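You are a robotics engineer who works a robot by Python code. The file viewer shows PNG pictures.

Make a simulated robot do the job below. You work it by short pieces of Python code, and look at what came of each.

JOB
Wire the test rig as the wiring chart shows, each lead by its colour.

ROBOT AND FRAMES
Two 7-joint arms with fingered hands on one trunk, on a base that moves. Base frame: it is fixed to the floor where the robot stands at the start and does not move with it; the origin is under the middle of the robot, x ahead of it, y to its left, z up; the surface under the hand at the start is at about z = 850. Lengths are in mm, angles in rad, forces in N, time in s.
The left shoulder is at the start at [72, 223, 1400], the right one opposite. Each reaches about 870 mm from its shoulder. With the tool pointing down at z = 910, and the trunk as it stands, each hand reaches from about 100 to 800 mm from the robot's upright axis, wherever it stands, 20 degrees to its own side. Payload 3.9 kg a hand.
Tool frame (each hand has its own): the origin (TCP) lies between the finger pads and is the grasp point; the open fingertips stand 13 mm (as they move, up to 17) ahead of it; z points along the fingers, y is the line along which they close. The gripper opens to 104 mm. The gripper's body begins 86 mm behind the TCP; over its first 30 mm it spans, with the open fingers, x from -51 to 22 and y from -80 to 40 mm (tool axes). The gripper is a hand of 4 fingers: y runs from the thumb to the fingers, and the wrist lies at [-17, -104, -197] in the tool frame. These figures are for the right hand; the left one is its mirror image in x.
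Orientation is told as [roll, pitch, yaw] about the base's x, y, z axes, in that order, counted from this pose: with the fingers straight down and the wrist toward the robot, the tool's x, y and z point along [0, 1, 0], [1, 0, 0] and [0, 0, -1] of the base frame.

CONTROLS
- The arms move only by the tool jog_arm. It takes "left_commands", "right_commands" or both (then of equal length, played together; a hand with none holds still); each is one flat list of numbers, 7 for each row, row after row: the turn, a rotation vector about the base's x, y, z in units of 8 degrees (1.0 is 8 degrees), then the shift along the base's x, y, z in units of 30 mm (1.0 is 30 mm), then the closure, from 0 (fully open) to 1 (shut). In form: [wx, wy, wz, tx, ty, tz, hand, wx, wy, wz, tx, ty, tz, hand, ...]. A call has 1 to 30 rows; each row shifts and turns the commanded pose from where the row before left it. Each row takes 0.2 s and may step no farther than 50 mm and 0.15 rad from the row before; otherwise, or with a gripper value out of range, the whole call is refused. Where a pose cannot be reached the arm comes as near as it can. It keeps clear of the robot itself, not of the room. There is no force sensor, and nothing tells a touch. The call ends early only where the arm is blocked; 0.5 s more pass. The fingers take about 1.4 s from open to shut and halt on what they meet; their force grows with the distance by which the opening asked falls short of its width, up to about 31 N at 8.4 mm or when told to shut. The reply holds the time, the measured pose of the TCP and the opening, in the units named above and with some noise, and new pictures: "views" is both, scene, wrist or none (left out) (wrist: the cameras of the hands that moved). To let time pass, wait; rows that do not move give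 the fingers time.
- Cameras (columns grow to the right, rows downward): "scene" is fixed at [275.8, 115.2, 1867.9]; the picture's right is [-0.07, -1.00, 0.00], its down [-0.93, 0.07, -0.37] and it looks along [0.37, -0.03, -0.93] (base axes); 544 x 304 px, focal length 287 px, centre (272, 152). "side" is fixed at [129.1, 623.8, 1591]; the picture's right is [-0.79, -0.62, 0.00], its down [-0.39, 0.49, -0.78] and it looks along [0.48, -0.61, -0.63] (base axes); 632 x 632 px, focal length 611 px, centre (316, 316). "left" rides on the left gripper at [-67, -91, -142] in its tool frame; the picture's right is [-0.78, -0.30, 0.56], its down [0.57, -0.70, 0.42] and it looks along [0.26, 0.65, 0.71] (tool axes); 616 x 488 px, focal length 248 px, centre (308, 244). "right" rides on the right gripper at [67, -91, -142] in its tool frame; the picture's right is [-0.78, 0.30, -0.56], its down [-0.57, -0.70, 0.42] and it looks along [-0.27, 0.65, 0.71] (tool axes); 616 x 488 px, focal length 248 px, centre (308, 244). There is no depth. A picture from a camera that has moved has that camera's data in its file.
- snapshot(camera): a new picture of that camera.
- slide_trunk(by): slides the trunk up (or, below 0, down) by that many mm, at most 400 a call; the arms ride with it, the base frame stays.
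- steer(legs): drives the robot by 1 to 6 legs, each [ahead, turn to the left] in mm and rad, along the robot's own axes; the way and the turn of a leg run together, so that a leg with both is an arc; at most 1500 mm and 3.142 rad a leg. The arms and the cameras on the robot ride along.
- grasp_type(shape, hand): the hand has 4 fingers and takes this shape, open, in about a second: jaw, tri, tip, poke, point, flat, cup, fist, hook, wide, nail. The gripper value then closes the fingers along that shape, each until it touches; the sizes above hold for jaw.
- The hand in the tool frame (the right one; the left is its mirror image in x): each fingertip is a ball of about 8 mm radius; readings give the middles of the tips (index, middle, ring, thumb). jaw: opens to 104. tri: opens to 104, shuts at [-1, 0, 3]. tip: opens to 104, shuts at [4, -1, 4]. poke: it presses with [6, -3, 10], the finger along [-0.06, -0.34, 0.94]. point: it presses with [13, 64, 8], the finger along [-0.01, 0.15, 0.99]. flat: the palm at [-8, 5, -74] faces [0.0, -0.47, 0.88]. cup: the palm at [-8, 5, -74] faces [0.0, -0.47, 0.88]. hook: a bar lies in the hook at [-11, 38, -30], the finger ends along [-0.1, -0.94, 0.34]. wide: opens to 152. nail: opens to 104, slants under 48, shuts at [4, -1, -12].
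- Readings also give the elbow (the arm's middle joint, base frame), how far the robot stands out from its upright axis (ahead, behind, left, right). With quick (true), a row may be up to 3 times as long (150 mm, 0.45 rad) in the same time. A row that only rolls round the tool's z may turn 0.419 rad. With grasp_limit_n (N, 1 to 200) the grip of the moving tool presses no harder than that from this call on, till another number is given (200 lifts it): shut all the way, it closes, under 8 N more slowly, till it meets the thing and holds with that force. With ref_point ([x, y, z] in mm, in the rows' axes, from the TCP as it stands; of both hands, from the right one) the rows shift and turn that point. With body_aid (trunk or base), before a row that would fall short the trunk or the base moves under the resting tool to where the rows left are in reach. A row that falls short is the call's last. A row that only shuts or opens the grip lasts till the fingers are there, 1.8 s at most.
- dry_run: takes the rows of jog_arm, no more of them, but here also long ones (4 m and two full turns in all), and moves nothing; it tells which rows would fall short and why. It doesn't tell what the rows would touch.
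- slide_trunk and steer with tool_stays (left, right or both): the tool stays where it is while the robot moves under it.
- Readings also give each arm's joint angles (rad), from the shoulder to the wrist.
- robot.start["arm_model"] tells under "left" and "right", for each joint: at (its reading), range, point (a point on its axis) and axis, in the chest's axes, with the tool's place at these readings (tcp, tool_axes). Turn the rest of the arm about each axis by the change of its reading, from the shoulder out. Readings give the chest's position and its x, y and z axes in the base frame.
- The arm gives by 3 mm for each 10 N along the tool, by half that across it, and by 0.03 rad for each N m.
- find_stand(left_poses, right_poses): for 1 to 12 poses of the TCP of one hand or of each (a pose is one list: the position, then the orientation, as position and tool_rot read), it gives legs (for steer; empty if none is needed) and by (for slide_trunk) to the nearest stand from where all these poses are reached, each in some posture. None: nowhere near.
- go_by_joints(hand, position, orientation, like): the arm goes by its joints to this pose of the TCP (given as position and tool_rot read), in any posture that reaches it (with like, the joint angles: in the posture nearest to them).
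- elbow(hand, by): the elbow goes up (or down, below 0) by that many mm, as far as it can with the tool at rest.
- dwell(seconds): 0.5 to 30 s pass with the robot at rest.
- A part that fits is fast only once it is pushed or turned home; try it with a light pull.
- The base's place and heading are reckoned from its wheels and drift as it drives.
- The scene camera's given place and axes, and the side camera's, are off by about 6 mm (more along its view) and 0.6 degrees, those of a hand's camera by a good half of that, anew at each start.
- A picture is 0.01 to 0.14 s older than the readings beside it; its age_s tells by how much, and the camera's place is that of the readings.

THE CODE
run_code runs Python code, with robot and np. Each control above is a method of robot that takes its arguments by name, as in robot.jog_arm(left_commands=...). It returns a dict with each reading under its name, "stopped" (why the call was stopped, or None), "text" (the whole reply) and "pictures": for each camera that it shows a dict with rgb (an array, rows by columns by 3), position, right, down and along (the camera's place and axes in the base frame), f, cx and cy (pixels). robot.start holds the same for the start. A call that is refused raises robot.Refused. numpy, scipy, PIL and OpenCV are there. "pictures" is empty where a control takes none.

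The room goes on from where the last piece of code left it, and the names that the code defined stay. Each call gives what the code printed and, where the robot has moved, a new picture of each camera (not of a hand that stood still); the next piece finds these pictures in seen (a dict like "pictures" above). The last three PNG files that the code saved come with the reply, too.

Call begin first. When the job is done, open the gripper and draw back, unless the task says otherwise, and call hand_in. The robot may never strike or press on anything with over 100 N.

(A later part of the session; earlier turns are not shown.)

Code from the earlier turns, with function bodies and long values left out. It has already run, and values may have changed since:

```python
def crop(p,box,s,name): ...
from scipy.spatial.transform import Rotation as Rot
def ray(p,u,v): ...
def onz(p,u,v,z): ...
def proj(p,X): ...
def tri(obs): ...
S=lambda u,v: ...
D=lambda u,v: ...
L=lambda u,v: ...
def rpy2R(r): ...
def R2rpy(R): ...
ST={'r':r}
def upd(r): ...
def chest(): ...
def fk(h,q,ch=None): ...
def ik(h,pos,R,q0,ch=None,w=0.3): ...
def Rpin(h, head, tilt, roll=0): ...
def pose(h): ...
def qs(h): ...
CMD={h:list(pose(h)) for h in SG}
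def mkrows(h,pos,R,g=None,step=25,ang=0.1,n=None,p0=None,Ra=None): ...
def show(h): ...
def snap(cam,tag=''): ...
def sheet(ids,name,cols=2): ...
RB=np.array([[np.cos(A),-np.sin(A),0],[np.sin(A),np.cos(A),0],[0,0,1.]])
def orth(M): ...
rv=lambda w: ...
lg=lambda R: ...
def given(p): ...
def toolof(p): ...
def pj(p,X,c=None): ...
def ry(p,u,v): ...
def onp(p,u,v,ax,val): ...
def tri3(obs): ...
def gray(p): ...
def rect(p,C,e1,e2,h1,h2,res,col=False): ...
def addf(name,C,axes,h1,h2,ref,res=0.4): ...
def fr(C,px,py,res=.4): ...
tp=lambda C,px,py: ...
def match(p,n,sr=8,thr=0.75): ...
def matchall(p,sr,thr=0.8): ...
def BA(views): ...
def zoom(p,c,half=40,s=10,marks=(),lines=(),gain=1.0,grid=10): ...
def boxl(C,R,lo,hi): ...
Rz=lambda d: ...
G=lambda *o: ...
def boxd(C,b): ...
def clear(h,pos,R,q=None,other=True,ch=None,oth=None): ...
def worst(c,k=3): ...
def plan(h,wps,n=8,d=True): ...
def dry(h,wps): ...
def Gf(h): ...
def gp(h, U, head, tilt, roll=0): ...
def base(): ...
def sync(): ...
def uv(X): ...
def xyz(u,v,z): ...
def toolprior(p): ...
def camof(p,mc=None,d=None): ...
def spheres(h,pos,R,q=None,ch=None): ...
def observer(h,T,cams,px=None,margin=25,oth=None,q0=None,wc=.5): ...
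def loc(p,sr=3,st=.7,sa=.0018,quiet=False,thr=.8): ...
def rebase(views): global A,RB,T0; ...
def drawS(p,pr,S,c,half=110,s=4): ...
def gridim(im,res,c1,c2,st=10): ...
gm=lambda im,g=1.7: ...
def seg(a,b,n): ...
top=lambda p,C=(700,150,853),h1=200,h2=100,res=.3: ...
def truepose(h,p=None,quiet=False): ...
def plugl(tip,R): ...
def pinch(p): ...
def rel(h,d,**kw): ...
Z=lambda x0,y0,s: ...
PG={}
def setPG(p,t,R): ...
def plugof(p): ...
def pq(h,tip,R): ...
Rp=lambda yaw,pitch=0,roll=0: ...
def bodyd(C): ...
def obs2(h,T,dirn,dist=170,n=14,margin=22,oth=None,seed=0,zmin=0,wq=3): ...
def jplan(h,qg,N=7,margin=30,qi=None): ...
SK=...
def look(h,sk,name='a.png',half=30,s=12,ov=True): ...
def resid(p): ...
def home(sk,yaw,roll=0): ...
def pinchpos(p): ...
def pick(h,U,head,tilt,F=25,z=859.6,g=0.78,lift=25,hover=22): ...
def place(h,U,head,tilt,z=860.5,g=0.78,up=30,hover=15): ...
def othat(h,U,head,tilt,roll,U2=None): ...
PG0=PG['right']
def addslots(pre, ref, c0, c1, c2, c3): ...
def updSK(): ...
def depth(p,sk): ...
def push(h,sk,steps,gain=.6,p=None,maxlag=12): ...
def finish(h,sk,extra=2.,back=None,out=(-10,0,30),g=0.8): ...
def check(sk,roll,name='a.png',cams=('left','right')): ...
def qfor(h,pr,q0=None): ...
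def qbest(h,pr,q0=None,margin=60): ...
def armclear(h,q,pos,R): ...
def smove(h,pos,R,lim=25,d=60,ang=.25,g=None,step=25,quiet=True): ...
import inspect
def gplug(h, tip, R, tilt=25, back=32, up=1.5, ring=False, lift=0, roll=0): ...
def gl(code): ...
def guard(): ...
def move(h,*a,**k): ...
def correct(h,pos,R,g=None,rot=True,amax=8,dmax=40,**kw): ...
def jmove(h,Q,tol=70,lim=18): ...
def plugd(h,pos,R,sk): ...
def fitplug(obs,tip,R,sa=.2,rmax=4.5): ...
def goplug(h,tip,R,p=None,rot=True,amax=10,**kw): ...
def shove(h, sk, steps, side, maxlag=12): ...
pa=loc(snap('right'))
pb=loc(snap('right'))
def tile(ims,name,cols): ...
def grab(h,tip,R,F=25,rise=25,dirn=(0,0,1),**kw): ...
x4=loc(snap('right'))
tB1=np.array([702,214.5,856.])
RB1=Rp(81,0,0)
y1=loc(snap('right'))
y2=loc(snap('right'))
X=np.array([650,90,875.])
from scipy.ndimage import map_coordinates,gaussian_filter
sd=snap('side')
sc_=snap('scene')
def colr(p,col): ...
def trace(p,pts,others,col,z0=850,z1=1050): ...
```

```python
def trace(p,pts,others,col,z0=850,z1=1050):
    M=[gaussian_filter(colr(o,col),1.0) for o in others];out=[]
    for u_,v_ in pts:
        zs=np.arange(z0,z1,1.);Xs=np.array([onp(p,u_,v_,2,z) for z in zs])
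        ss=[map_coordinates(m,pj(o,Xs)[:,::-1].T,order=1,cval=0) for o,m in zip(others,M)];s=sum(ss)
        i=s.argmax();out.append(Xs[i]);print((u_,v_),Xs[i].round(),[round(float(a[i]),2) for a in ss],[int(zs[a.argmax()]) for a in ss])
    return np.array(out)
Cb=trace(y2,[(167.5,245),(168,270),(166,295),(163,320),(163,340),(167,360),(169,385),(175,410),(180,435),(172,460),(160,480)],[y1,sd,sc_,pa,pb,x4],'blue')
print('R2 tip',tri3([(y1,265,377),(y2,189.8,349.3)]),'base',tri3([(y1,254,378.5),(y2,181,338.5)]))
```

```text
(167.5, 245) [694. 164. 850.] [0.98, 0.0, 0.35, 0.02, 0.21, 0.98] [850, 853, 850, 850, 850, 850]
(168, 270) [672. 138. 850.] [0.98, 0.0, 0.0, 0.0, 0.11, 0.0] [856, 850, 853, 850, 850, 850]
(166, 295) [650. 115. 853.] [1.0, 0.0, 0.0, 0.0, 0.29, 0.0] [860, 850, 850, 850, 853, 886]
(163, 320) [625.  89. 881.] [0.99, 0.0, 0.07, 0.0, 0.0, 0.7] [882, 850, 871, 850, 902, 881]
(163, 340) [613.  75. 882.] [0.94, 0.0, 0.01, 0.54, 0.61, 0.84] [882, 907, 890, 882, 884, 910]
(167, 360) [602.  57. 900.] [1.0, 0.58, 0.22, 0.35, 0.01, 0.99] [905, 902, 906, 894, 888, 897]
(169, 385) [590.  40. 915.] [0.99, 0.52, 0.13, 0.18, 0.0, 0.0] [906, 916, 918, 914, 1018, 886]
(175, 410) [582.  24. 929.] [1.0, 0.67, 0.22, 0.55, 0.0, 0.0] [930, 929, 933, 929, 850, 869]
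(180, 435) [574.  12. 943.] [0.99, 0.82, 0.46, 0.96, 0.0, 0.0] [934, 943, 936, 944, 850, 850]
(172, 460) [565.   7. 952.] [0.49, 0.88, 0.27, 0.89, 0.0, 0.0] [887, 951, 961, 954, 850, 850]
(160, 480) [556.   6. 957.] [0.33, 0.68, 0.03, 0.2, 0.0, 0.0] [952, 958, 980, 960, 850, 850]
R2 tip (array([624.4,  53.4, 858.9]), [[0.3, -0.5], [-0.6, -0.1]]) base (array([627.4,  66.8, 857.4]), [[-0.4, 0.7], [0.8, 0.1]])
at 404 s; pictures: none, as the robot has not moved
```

```python
t,R=fitplug([(x4,'tip',236.2,314.2),(x4,'base',252.5,311),(x4,'axis',290,302.3),(y2,'tip',143.2,212.5),(y2,'base',148.3,218.8),(y2,'axis',166,239)],tB1,RB1,sa=.05,rmax=7)
tB1=np.array([t[0],t[1],856.]);RB1=Rp(Rot.from_matrix(R).as_euler('xyz',degrees=True)[2],0,0)
kw=dict(tilt=8,roll=9,up=4.7,back=33)
W=[gp('right',(700,100,1020),85,10,10),gplug('right',tB1,RB1,lift=130,**kw),gplug('right',tB1,RB1,lift=50,**kw),gplug('right',tB1,RB1,lift=0,**kw)]
plan('right',W)
smove('right',*W[0]);smove('right',*W[1]);smove('right',*W[2],step=12,g=0.79,quiet=False)
correct('right',*W[2],rot=True)
for l in (30,18,10,5,1.5):
    p_,R_=gplug('right',tB1,RB1,lift=l,**kw);d_=p_-gplug('right',tB1,RB1,lift=globals().get('_l',50),**kw)[0];_l=l
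    move('right',CMD['right'][0]+d_,step=6,quiet=True);x=loc(snap('right'),quiet=True)
    print(l,'true-wanted',(toolof(x)[0]-uv(p_)),'meas-cmd',(pose('right')[0]-CMD['right'][0])@RB,np.degrees(lg(pose('right')[1]@CMD['right'][1].T))@RB)
del _l
tile([zoom(x,pj(x,pinchpos(x)),45,8,gain=2,grid=10,lines=l) for l in ([],plugl(tB1,RB1))],'/tmp/a.png',2)
```

```text
plug tip [702.3 214.7 857.4] roll,pitch(down+),yaw [ 0.   2.8 81.4] res [[0.4, 0.9], [-1.0, 0.4], [-1.3], [-0.9, -1.8], [3.1, 1.6], [0.9]]
right q [0.96, 0.53, -1.12, 1.49, 0.65, -1.31, 1.48] e 0.0 elb [ 366.1 -158.6 1243.7] min clear [(72.6, 'met', 1), (98.4, 'sup', 29), (106.3, 'pcb', 11)]
right q [1.02, 0.28, -1.2, 1.22, 0.56, -1.36, 1.7] e 0.0 elb [ 381.   -84.3 1234.7] min clear [(61.5, 'met', 1), (116.1, 'back', 10), (128.1, 'table', 0)]
right q [0.97, 0.14, -1.3, 0.98, 0.51, -1.19, 1.74] e 0.0 elb [ 368.5  -49.1 1212.8] min clear [(36.1, 'met', 16), (49.5, 'table', 0), (116.9, 'back', 10)]
right q [0.96, 0.0, -1.37, 0.72, 0.51, -1.04, 1.75] e 0.0 elb [ 357.3  -11.1 1203.3] min clear [(0.4, 'table', 0), (5.6, 'met', 35), (98.1, 'fix', 35)]
every row is in reach
right uvz [698.  169.4 908.3] err [-2.5 -0.3 -4.4] rot err [0.1 0.2 0.3] w 18.9 elb [ 364.7  -50.8 1208.6] q [0.955, 0.134, -1.286, 0.969, 0.492, -1.178, 1.73] stop None
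[(33.7, 'met', 16), (45.1, 'table', 0), (114.4, 'fix', 26)]
no features 238
correct [2.1 0.3 4.1] [-0.1 -0.1 -0.3]
no features 239
30 true-wanted [-0.1  0.4  0.1] meas-cmd [-2.7  0.4 -4.3] [0.3 0.2 0.1]
no features 240
18 true-wanted [-0.1  0.  -0. ] meas-cmd [-2.1 -0.4 -3.7] [0.3 0.2 0.1]
no features 241
10 true-wanted [ 0.6 -0.7  1.2] meas-cmd [-1.6 -1.2 -3. ] [0.3 0.2 0.1]
no features 242
5 true-wanted [ 0.7 -0.6  1.5] meas-cmd [-1.4 -1.  -2. ] [0.3 0.2 0.1]
no features 243
1.5 true-wanted [-0.1 -1.   0.4] meas-cmd [-2.3 -1.  -3.5] [0.3 0.2 0.1]
at 416 s; pictures: scene, right, side, a.png
```

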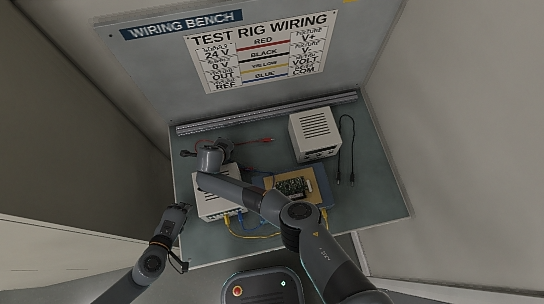

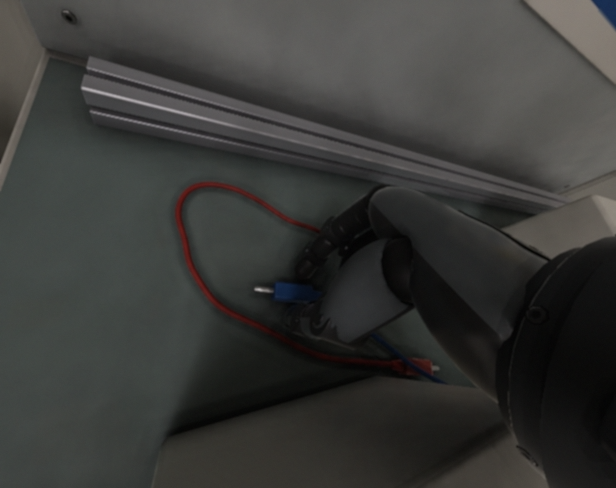

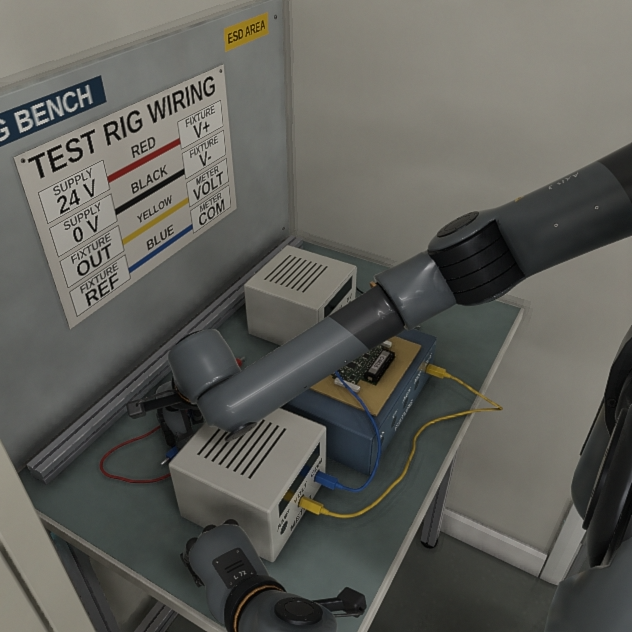

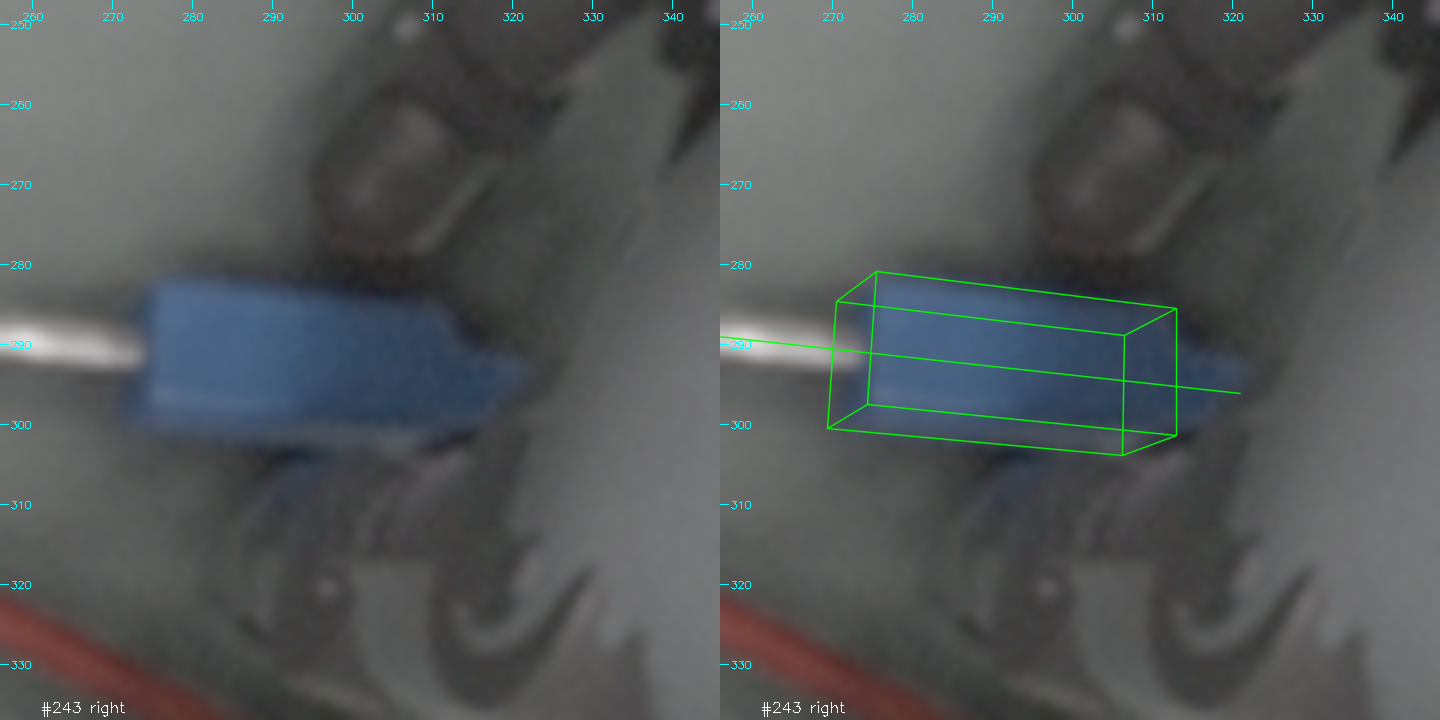

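```python
rel('right',(0,1,-2.8),step=3,quiet=True);pg0=loc(snap('right'));print(pinchpos(pg0));show('right')
move('right',g=1.0,grasp_limit_n=5,quiet=True);print(ST['r']['right_grip_width'],ST['r']['right_fingertips'])
move('right',g=1.0,grasp_limit_n=16,n=3,quiet=True);print(ST['r']['right_grip_width'],ST['r']['right_fingertips'])
pg05=loc(snap('right'))
rel('right',(3,-4,20),step=6,quiet=True);pg1=loc(snap('right'));print(pinchpos(pg1),ST['r']['right_grip_width'],ST['r']['right_fingertips'])
setPG(pg0,tB1,RB1);t,R=plugof(pg1)
tile([zoom(x,pj(x,pinchpos(x)),45,7,gain=2,grid=10,lines=l) for x,l in ((pg05,[]),(pg1,[]),(pg1,plugl(t,R)))],'/tmp/a.png',3)
```

```text
no features 244
[699.1 181.  862.8]
right uvz [698.1 177.  865.6] err [-0.3 -1.9 -0.7] rot err [ 0.1 -0.   0.1] w 19.2 elb [ 351.    -5.4 1202.9] q [0.948, -0.014, -1.335, 0.693, 0.487, -1.035, 1.733] stop None
6.9 [[7.6, 11.9, 5.1], [-10.8, -3.3, -50.3], [-30.4, -7.4, -59.7], [-0.5, -10.5, 2.8]]
7.2 [[8.5, 10.5, 4.3], [-11.6, -2.2, -57.1], [-30.1, -5.2, -63.5], [-2.5, -9.9, 1.4]]
no features 245
no features 246
[701.1 178.2 880.6] 7.4 [[8.5, 10.5, 4.3], [-11.6, -2.2, -57.1], [-30.1, -5.2, -63.5], [-2.5, -9.9, 1.4]]
at 420 s; pictures: scene, right, side, a.png
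```

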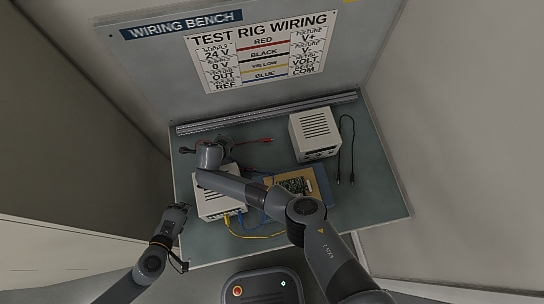

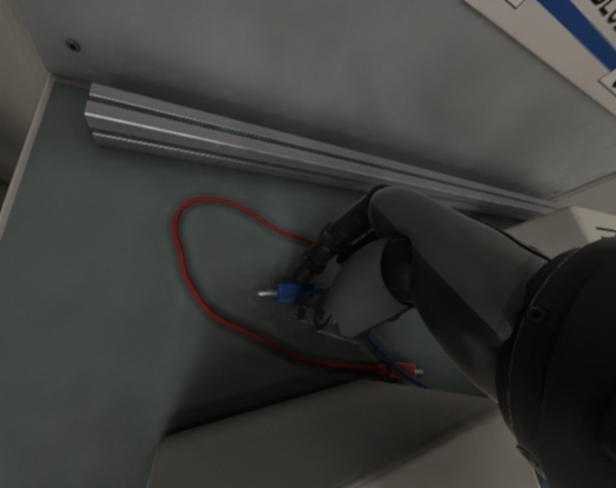

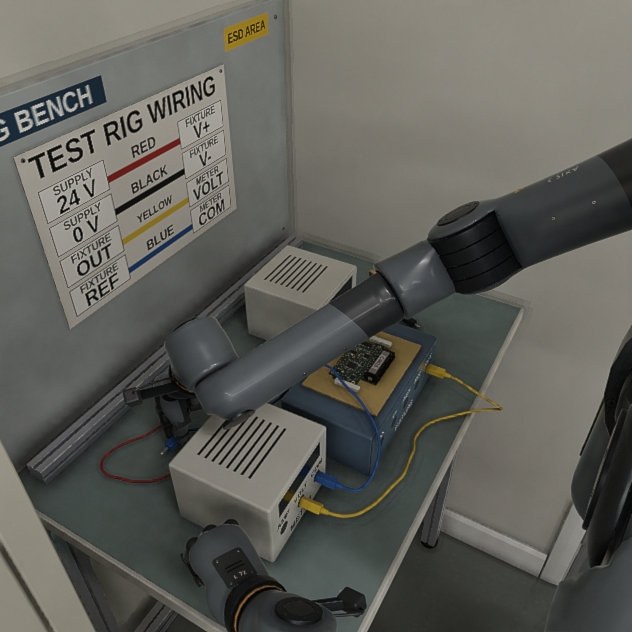

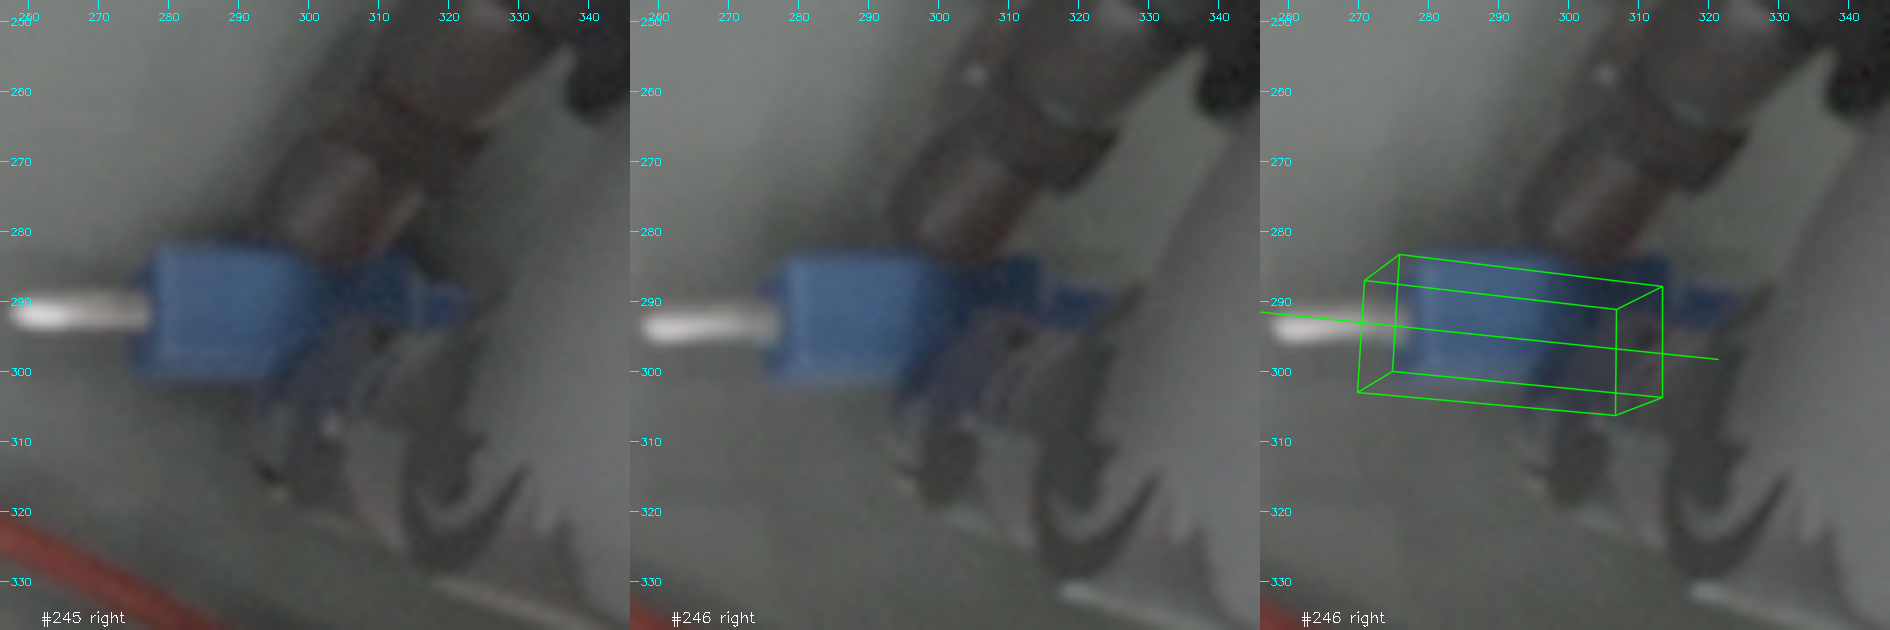

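```python
t,R=plugof(pg1);cen=t+R@[-32,0,0];Rg=R@Rz(7)
t,R=fitplug([(pg1,'tip',257.8,293.8),(pg1,'base',277.3,293.3),(pg1,'axis',320,291)],cen+Rg@[32,0,0],Rg,sa=.1);setPG(pg1,t,R);print(PG['right'][0],Rot.from_matrix(PG['right'][1]).as_euler('xyz',degrees=True))
W=[gp('right',(705,165,950),74,10,9),gp('right',(690,140,1030),70,15,9),gp('right',(620,40,1060),55,22,12),gp('right',(520,-60,1050),30,25,12)]
plan('right',W)
for w_ in W: smove('right',*w_,step=18)
show('right');pr=loc(snap('right'))
```

```text
plug tip [701.3 210.4 879.1] roll,pitch(down+),yaw [ 0.2  0.5 89.6] res [[0.1, 0.4], [-0.1, -0.6], [-0.2]]
[ 30.9 -17.4  10.4] [175.3 -10.3 -31.5]
right q [0.97, 0.23, -1.23, 1.14, 0.51, -1.26, 1.74] e 0.0 elb [ 371.3  -75.8 1219.8] min clear [(31.5, 'table', 0), (33.1, 'met', 35), (114.7, 'fix', 35)]
right q [0.93, 0.42, -1.09, 1.5, 0.53, -1.45, 1.81] e 0.0 elb [ 364.7 -132.  1227. ] min clear [(46.7, 'met', 12), (99.7, 'table', 0), (122.7, 'back', 10)]
right q [0.64, 0.73, -0.89, 1.99, 0.51, -1.6, 2.05] e 0.0 elb [ 289.6 -227.  1207.2] min clear [(72.2, 'met', 1), (107.9, 'pcb', 1), (122.8, 'fix', 1)]
right q [0.23, 0.95, -0.74, 2.35, 0.35, -1.73, 2.44] e 0.0 elb [ 176.8 -282.7 1199.2] min clear [(72.3, 'wall', 40), (82.9, 'pcb', 0), (103.9, 'fix', 0)]
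every row is in reach
right uvz [ 514.1  -64.4 1050.3] err [-1.3 -2.  -1.2] rot err [0.  0.2 0.2] w 7.7 elb [ 179.5 -286.  1204.4] q [0.232, 0.972, -0.747, 2.353, 0.361, -1.712, 2.45] stop None
loc 247 right 13 med 0.07 max 0.60 [-0.8  0.7  0. ] [-0.6  1.3  1. ]
at 430 s; pictures: scene, right, side
```

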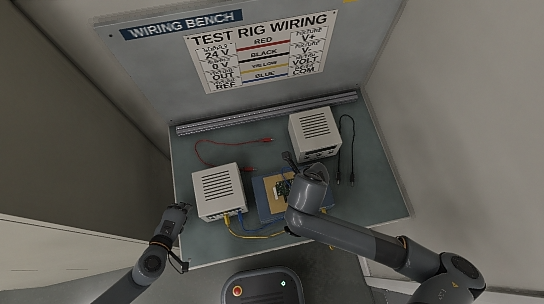

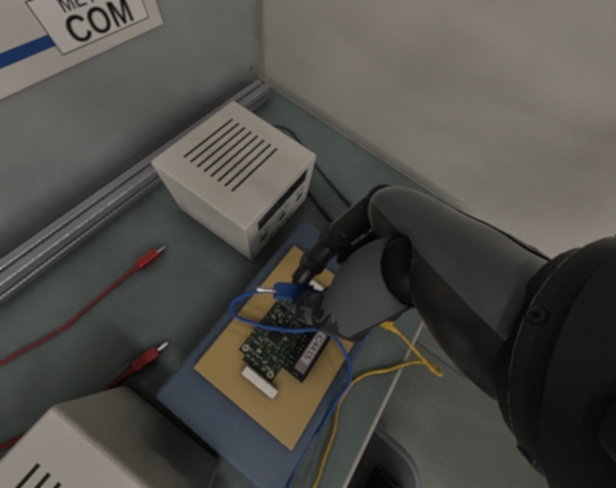

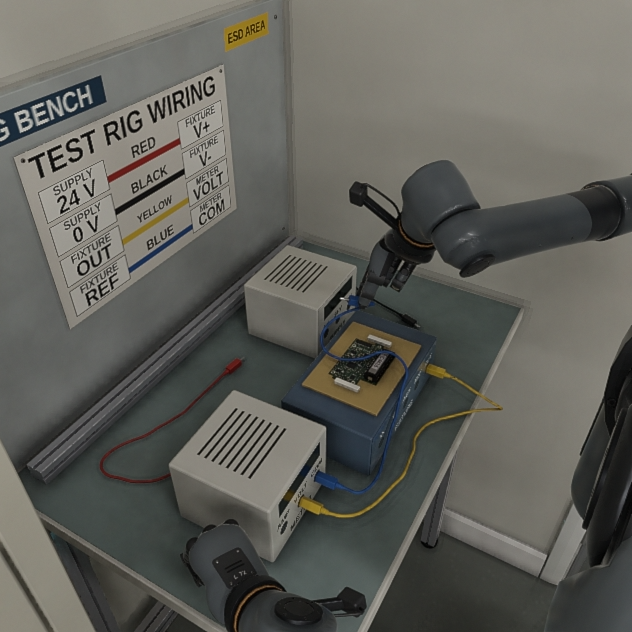

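```python
W=[gp('right',(600,-110,1075),20,25,15),gp('right',(665,-165,1085),5,22,20)]
plan('right',W)
smove('right',*W[0],step=15);s1=snap('side');smove('right',*W[1],step=12,quiet=False);pr=loc(snap('right'));print(ST['r']['right_fingertips'])
```

```text
right q [0.41, 0.9, -0.62, 2.09, 0.54, -1.75, 2.43] e 0.0 elb [ 224.7 -272.7 1210. ] min clear [(71.0, 'wall', 40), (86.0, 'pcb', 0), (95.8, 'sup', 0)]
right q [0.59, 0.81, -0.55, 1.74, 0.67, -1.79, 2.45] e 0.0 elb [ 275.2 -251.5 1222.6] min clear [(84.5, 'wall', 40), (99.3, 'sup', 0), (117.3, 'pcb', 0)]
every row is in reach
right uvz [ 659.  -166.2 1083.9] err [-0.9 -0.6 -2.8] rot err [0.3 0.1 0.3] w 7.7 elb [ 272.6 -252.7 1222.7] q [0.585, 0.82, -0.548, 1.747, 0.675, -1.785, 2.45] stop None
[(101.3, 'wall', 40), (104.1, 'sup', 0), (151.9, 'pcb', 29)]
loc 249 right 10 med 0.06 max 0.84 [-0.1 -0.2 -0.3] [-0.   0.2  0.5]
[[8.5, 10.5, 4.3], [-11.6, -2.2, -57.1], [-30.1, -5.2, -63.5], [-0.1, -10.6, 2.1]]
at 435 s; pictures: scene, right, side
```

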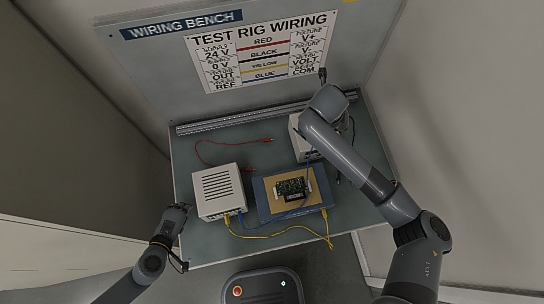

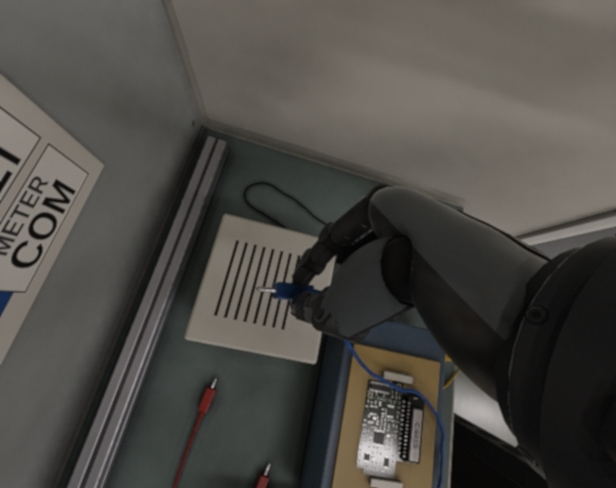

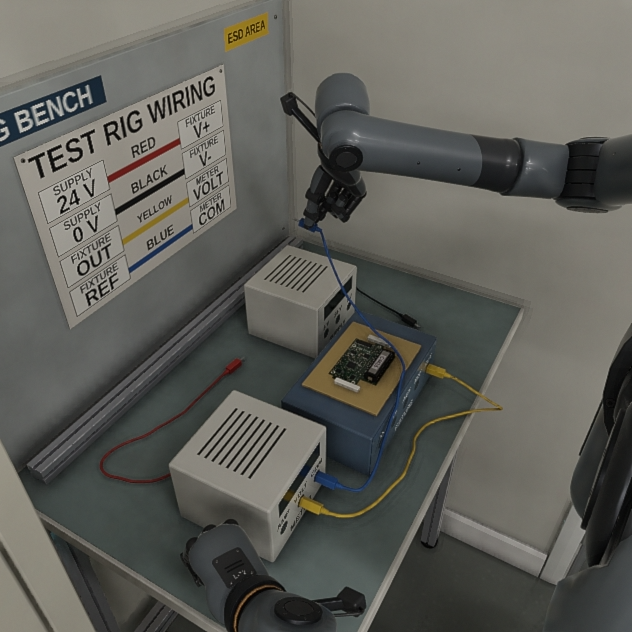

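```python
W=[gp('right',(560,-205,1050),5,20,12),gp('right',(460,-205,1000),3,16,8),gp('right',(385,-180,965),0,14,6),gp('right',(385,-110,950),0,14,6)]
plan('right',W)
```

```text
right q [0.26, 1.0, -0.51, 2.08, 0.56, -1.8, 2.52] e 0.0 elb [ 182.8 -295.6 1218.4] min clear [(59.4, 'wall', 40), (85.9, 'sup', 0), (106.7, 'pcb', 1)]
right q [-0.03, 1.09, -0.55, 2.28, 0.41, -1.79, 2.64] e 0.0 elb [ 112.3 -307.5 1223.7] min clear [(47.5, 'wall', 40), (62.2, 'fix', 1), (67.5, 'pcb', 1)]
right q [-0.18, 1.09, -0.68, 2.37, 0.24, -1.82, 2.79] e 0.0 elb [  73.7 -302.1 1219.9] min clear [(38.4, 'fix', 1), (47.9, 'pcb', 1), (47.9, 'wall', 40)]
right q [-0.05, 0.89, -0.89, 2.32, 0.13, -1.97, 2.87] e 0.0 elb [ 101.5 -267.4 1171.2] min clear [(34.9, 'fix', 0), (44.0, 'pcb', 11), (56.6, 'wall', 40)]
every row is in reach
at 435 s; pictures: scene, side
```

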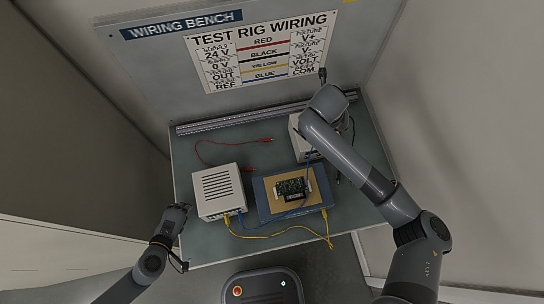

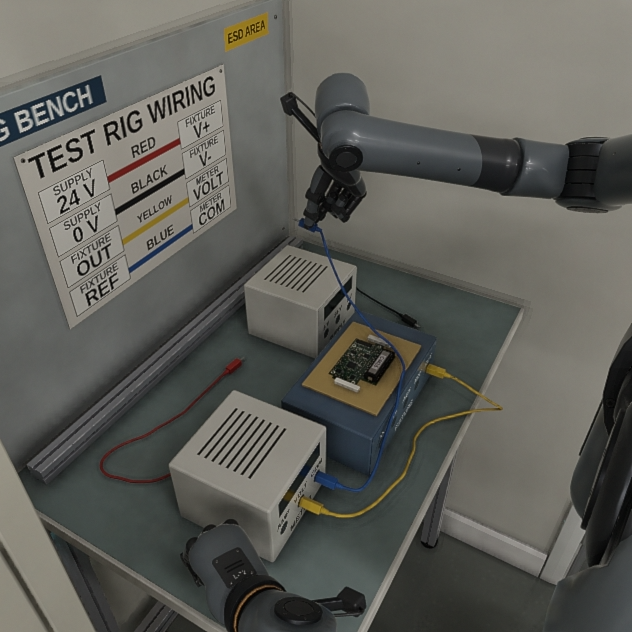

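```python
smove('right',*W[0],step=15);v1=loc(snap('right'));smove('right',*W[1],step=15);v2=loc(snap('right'));s1=snap('side');smove('right',*W[2],step=15,quiet=False);v3=loc(snap('right'));print(ST['r']['right_fingertips'])
tile([zoom(s1,(420,420),130,3,gain=1.4)],'/tmp/a.png',1)
```

```text
loc 250 right 9 med 0.06 max 0.09 [-0.2 -0.4  0.2] [-0.3 -0.2 -0.4]
loc 251 right 10 med 0.14 max 0.21 [ 0.   0.6 -0.8] [ 0.1  1.5 -0.1]
right uvz [ 379.8 -181.   966.7] err [-0.4 -1.1 -0.7] rot err [0.2 0.  0.3] w 0.0 elb [  65.  -294.4 1211.5] q [-0.213, 1.049, -0.649, 2.367, 0.211, -1.824, 2.752] stop None
[(43.9, 'fix', 1), (56.5, 'pcb', 11), (58.4, 'wall', 40)]
no features 253
[[7.8, -1.4, 1.8], [-10.9, -2.3, -58.7], [-29.3, -5.7, -64.2], [-3.8, 0.2, 0.1]]
at 442 s; pictures: scene, right, side, a.png
```

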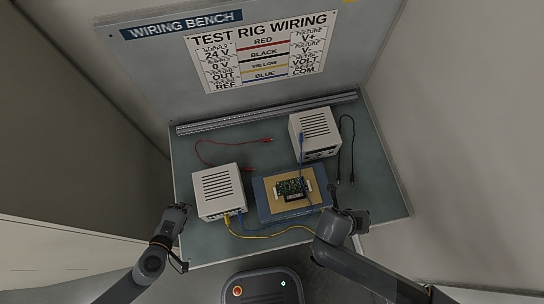

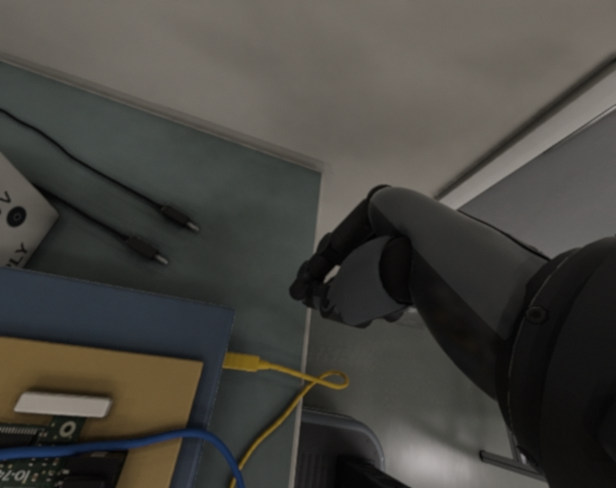

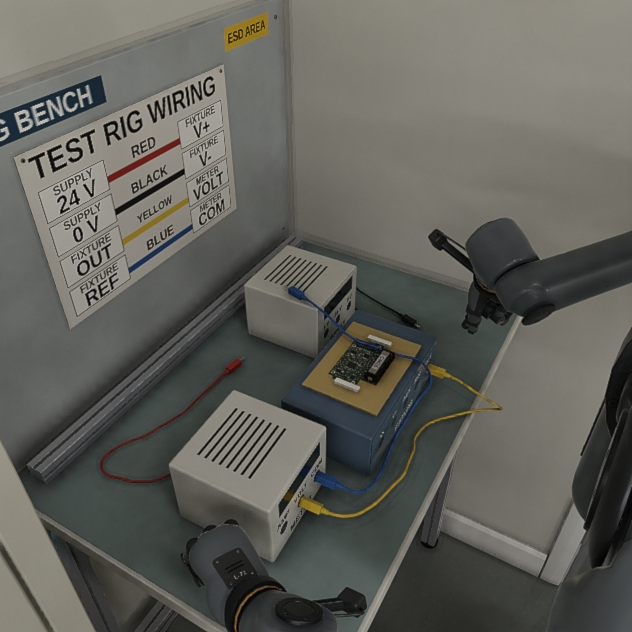

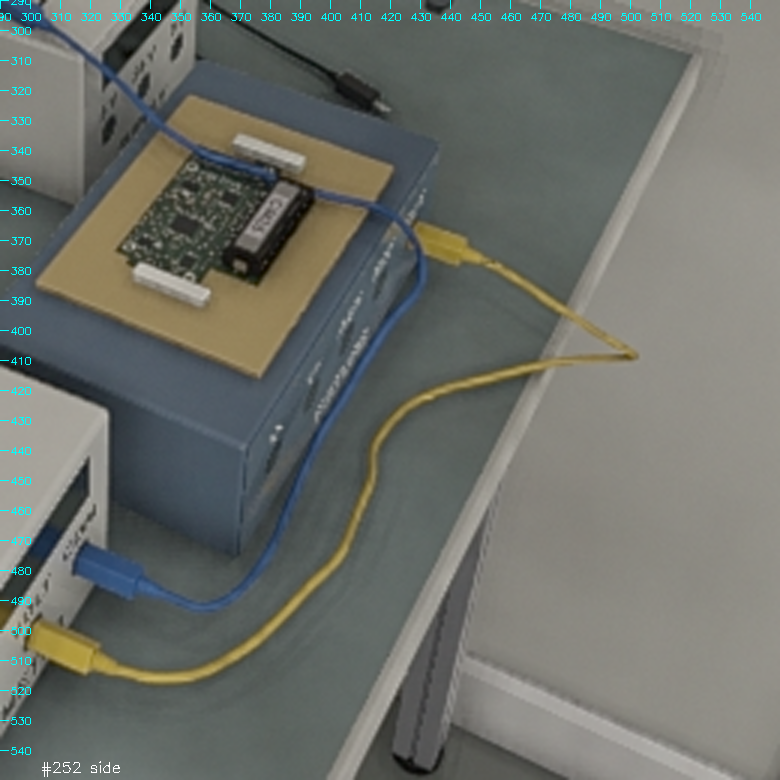

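```python
move('right',g=0.78,quiet=True)
W=[gp('right',(460,-190,1030),3,20,8),gp('right',(590,-150,1060),0,25,5),gp('right',(650,-135,1025),0,25,0)]
plan('right',W,d=False)
smove('right',*W[0]);smove('right',*W[1]);z1=loc(snap('right'));smove('right',*W[2],quiet=False);z2=loc(snap('right'))
tile([top(x,(660,-135,977),45,45,.143) for x in (z1,z2)],'/tmp/a.png',2)
```

```text
right q [-0.06, 1.04, -0.5, 2.36, 0.35, -1.85, 2.66] e 0.0 elb [ 104.9 -301.4 1214.7] min clear [(42.9, 'fix', 1), (49.2, 'pcb', 1), (53.6, 'wall', 40)]
right q [0.41, 0.8, -0.69, 2.0, 0.32, -1.96, 2.68] e 0.0 elb [ 232.6 -252.2 1189.8] min clear [(58.2, 'wall', 40), (81.2, 'pcb', 1), (88.6, 'sup', 0)]
right q [0.59, 0.66, -0.85, 1.67, 0.26, -1.88, 2.69] e 0.0 elb [ 282.8 -214.7 1190.7] min clear [(52.0, 'sup', 0), (85.3, 'pcb', 29), (101.0, 'fix', 29)]
loc 254 right 9 med 0.06 max 0.16 [-0.3  0.7 -0.1] [0.3 0.3 1.1]
right uvz [ 643.7 -135.7 1024.9] err [-1.1 -1.2 -1.5] rot err [ 0.1 -0.   0.3] w 23.6 elb [ 278.7 -214.3 1187.5] q [0.574, 0.663, -0.831, 1.677, 0.244, -1.871, 2.676] stop None
[(50.4, 'sup', 0), (83.8, 'pcb', 29), (99.2, 'fix', 29)]
loc 255 right 9 med 0.08 max 0.19 [ 0.5  0.1 -0.1] [-0.1  0.4  1.4]
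at 450 s; pictures: scene, right, side, a.png
```

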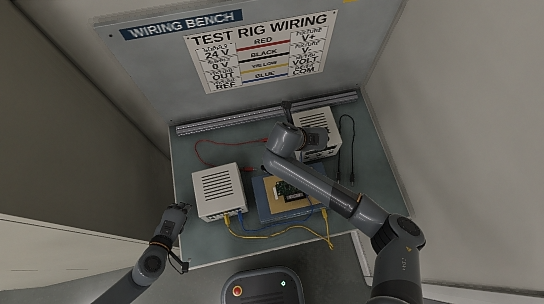

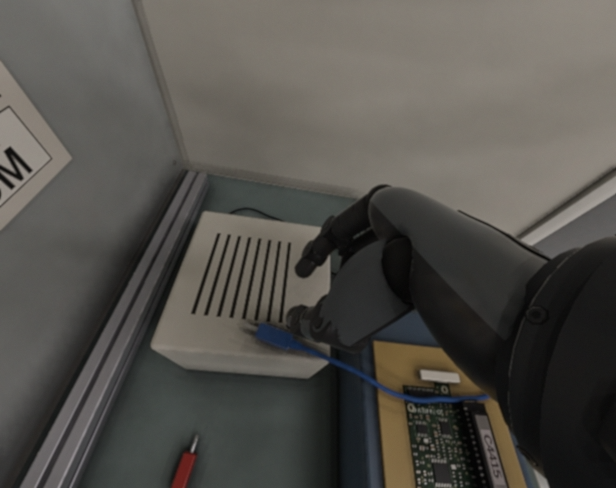

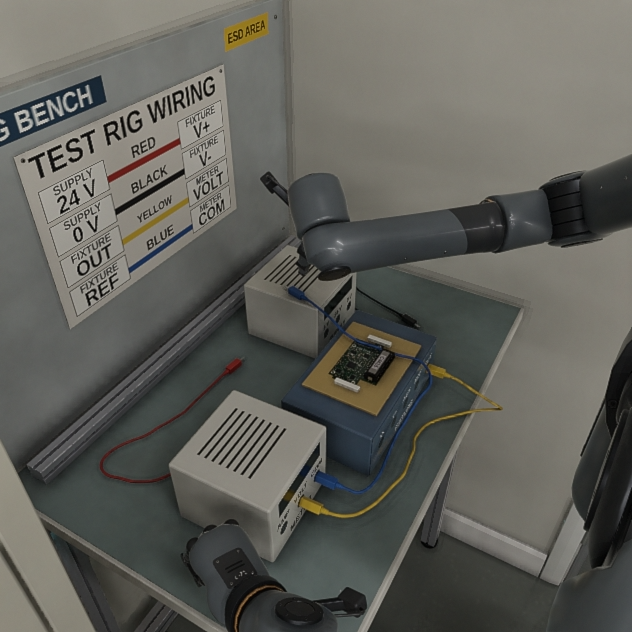

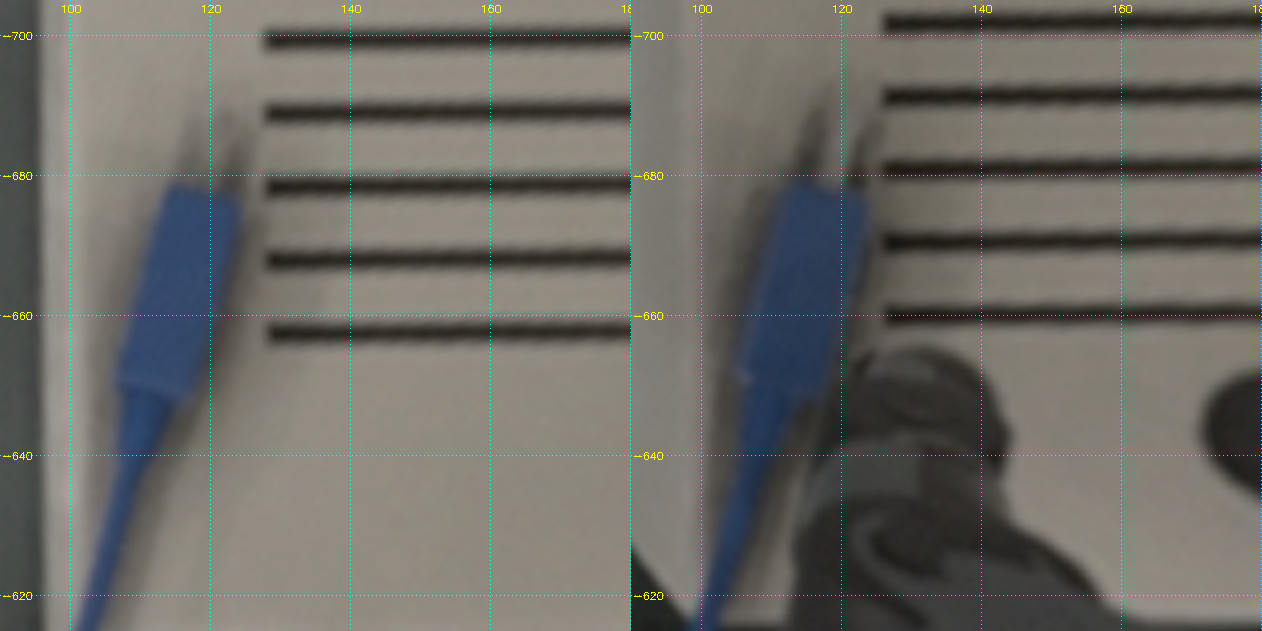

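```python
W=[gp('right',(660.5,-114.7,1000),-18,25),gp('right',(660.5,-114.7,974.4),-18,25)]
plan('right',W)
smove('right',*W[0],step=12,quiet=False);z3=loc(snap('right'))
tile([top(x,(660,-115,977),40,40,.11) for x in (z3,)],'/tmp/a.png',1)
```

```text
right q [0.68, 0.44, -0.83, 1.37, 0.25, -1.99, 2.92] e 0.0 elb [ 316.7 -152.6 1180.1] min clear [(27.0, 'sup', 0), (62.9, 'pcb', 29), (78.5, 'fix', 29)]
right q [0.67, 0.42, -0.86, 1.3, 0.25, -1.92, 2.93] e 0.0 elb [ 314.5 -147.4 1175.6] min clear [(1.4, 'sup', 0), (42.1, 'pcb', 29), (54.4, 'fix', 29)]
every row is in reach
right uvz [ 654.3 -114.4  998.9] err [-1.1 -1.8 -2.5] rot err [0.2 0.1 0.2] w 23.6 elb [ 314.  -155.2 1181. ] q [0.672, 0.445, -0.827, 1.384, 0.255, -1.984, 2.913] stop None
[(24.4, 'sup', 0), (60.1, 'pcb', 29), (75.7, 'fix', 29)]
loc 256 right 9 med 0.06 max 0.11 [-0.4  0.2  0.1] [-0.1  0.3  0.8]
at 451 s; pictures: scene, right, side, a.png
```

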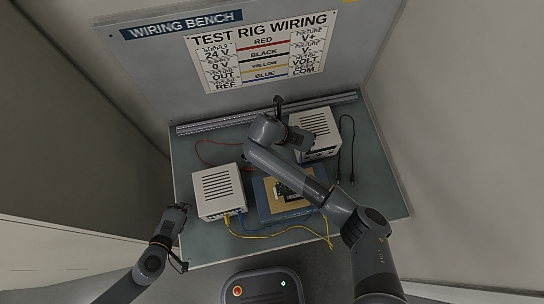

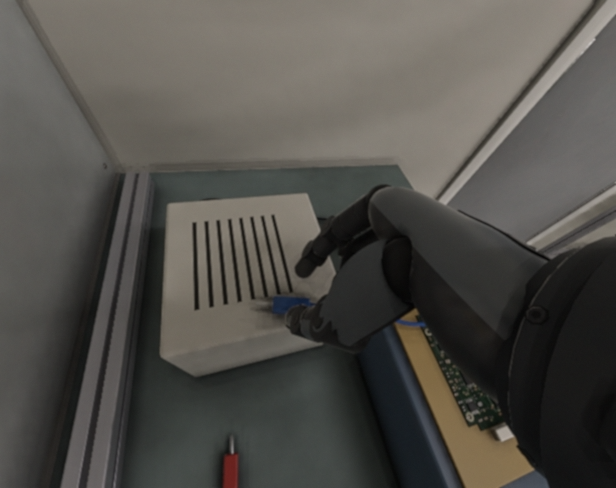

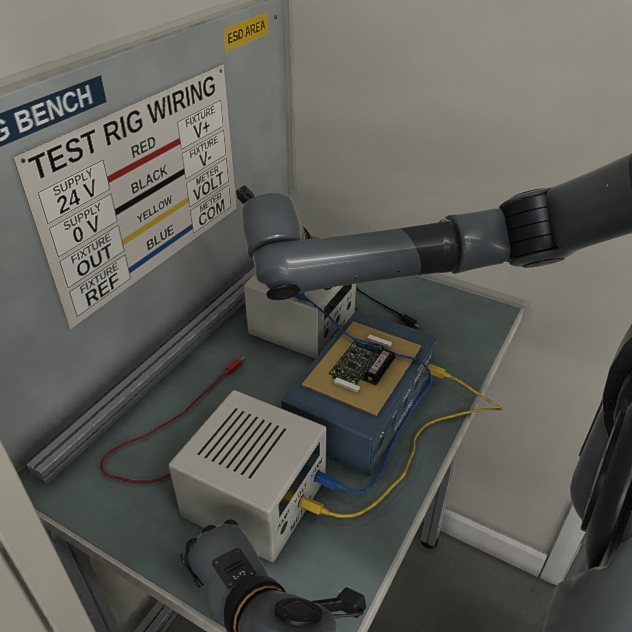

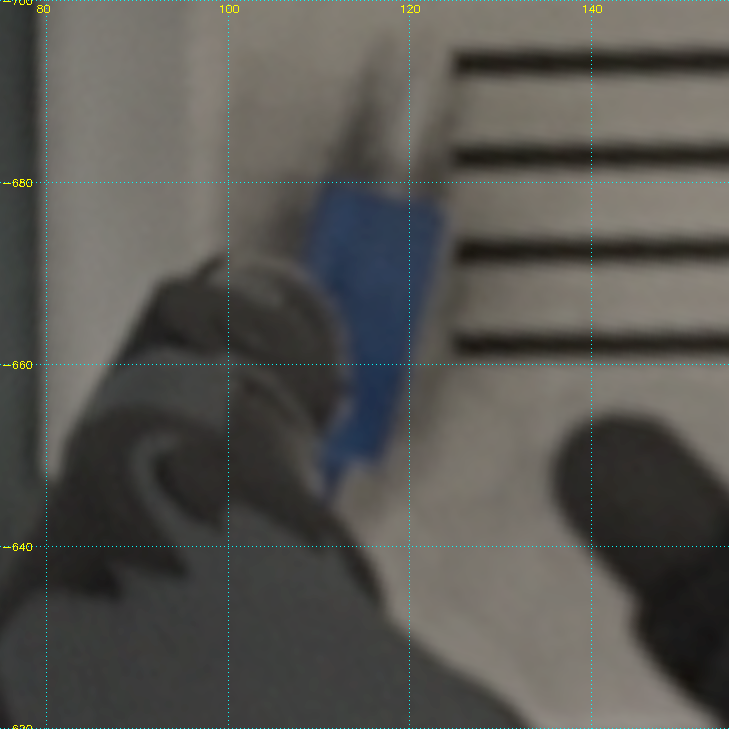

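```python
pg0,pg1=pick('right',(660.9,-114.0),-18,25,z=974.0,hover=20,lift=18)
PG['right']=(PG0[0].copy(),PG0[1].copy());t,R=plugof(pg1)
tile([zoom(x,pj(x,pinchpos(x)),45,7,gain=1.6,grid=10,lines=l) for x,l in ((pg0,[]),(pg1,[]),(pg1,plugl(t,R)))],'/tmp/a.png',3)
```

```text
loc 257 right 9 med 0.07 max 0.16 [-0.1  0.8 -0. ] [ 0.2 -0.1  0.1]
correct [0.8 1.2 1.5] [-0.1 -0.  -0.4]
loc 258 right 9 med 0.07 max 0.16 [ 0.5  0.2 -0.6] [ 0.8 -0.5 -0. ]
hover err [-0.4 -0.  -0.5]
loc 259 right 9 med 0.08 max 0.32 [-0.1  1.   0.3] [-0.4  0.6  0.6]
low err [0.4 0.1 2.9]
loc 260 right 9 med 0.10 max 0.24 [-0.6  0.1 -0.3] [0.5 0.6 0.4]
at [ 660.6 -113.7  975.5]
widths 9.0 6.5
loc 261 right 9 med 0.08 max 0.16 [0.4 0.  0.3] [-0.2  0.3  0.9]
lifted [ 660.5 -114.1  992.1] 8.3 [[8.2, 9.7, 3.6], [-10.8, -1.6, -58.7], [-30.4, -4.4, -65.4], [1.8, -12.5, 1.9]]
at 458 s; pictures: scene, right, side, a.png
```

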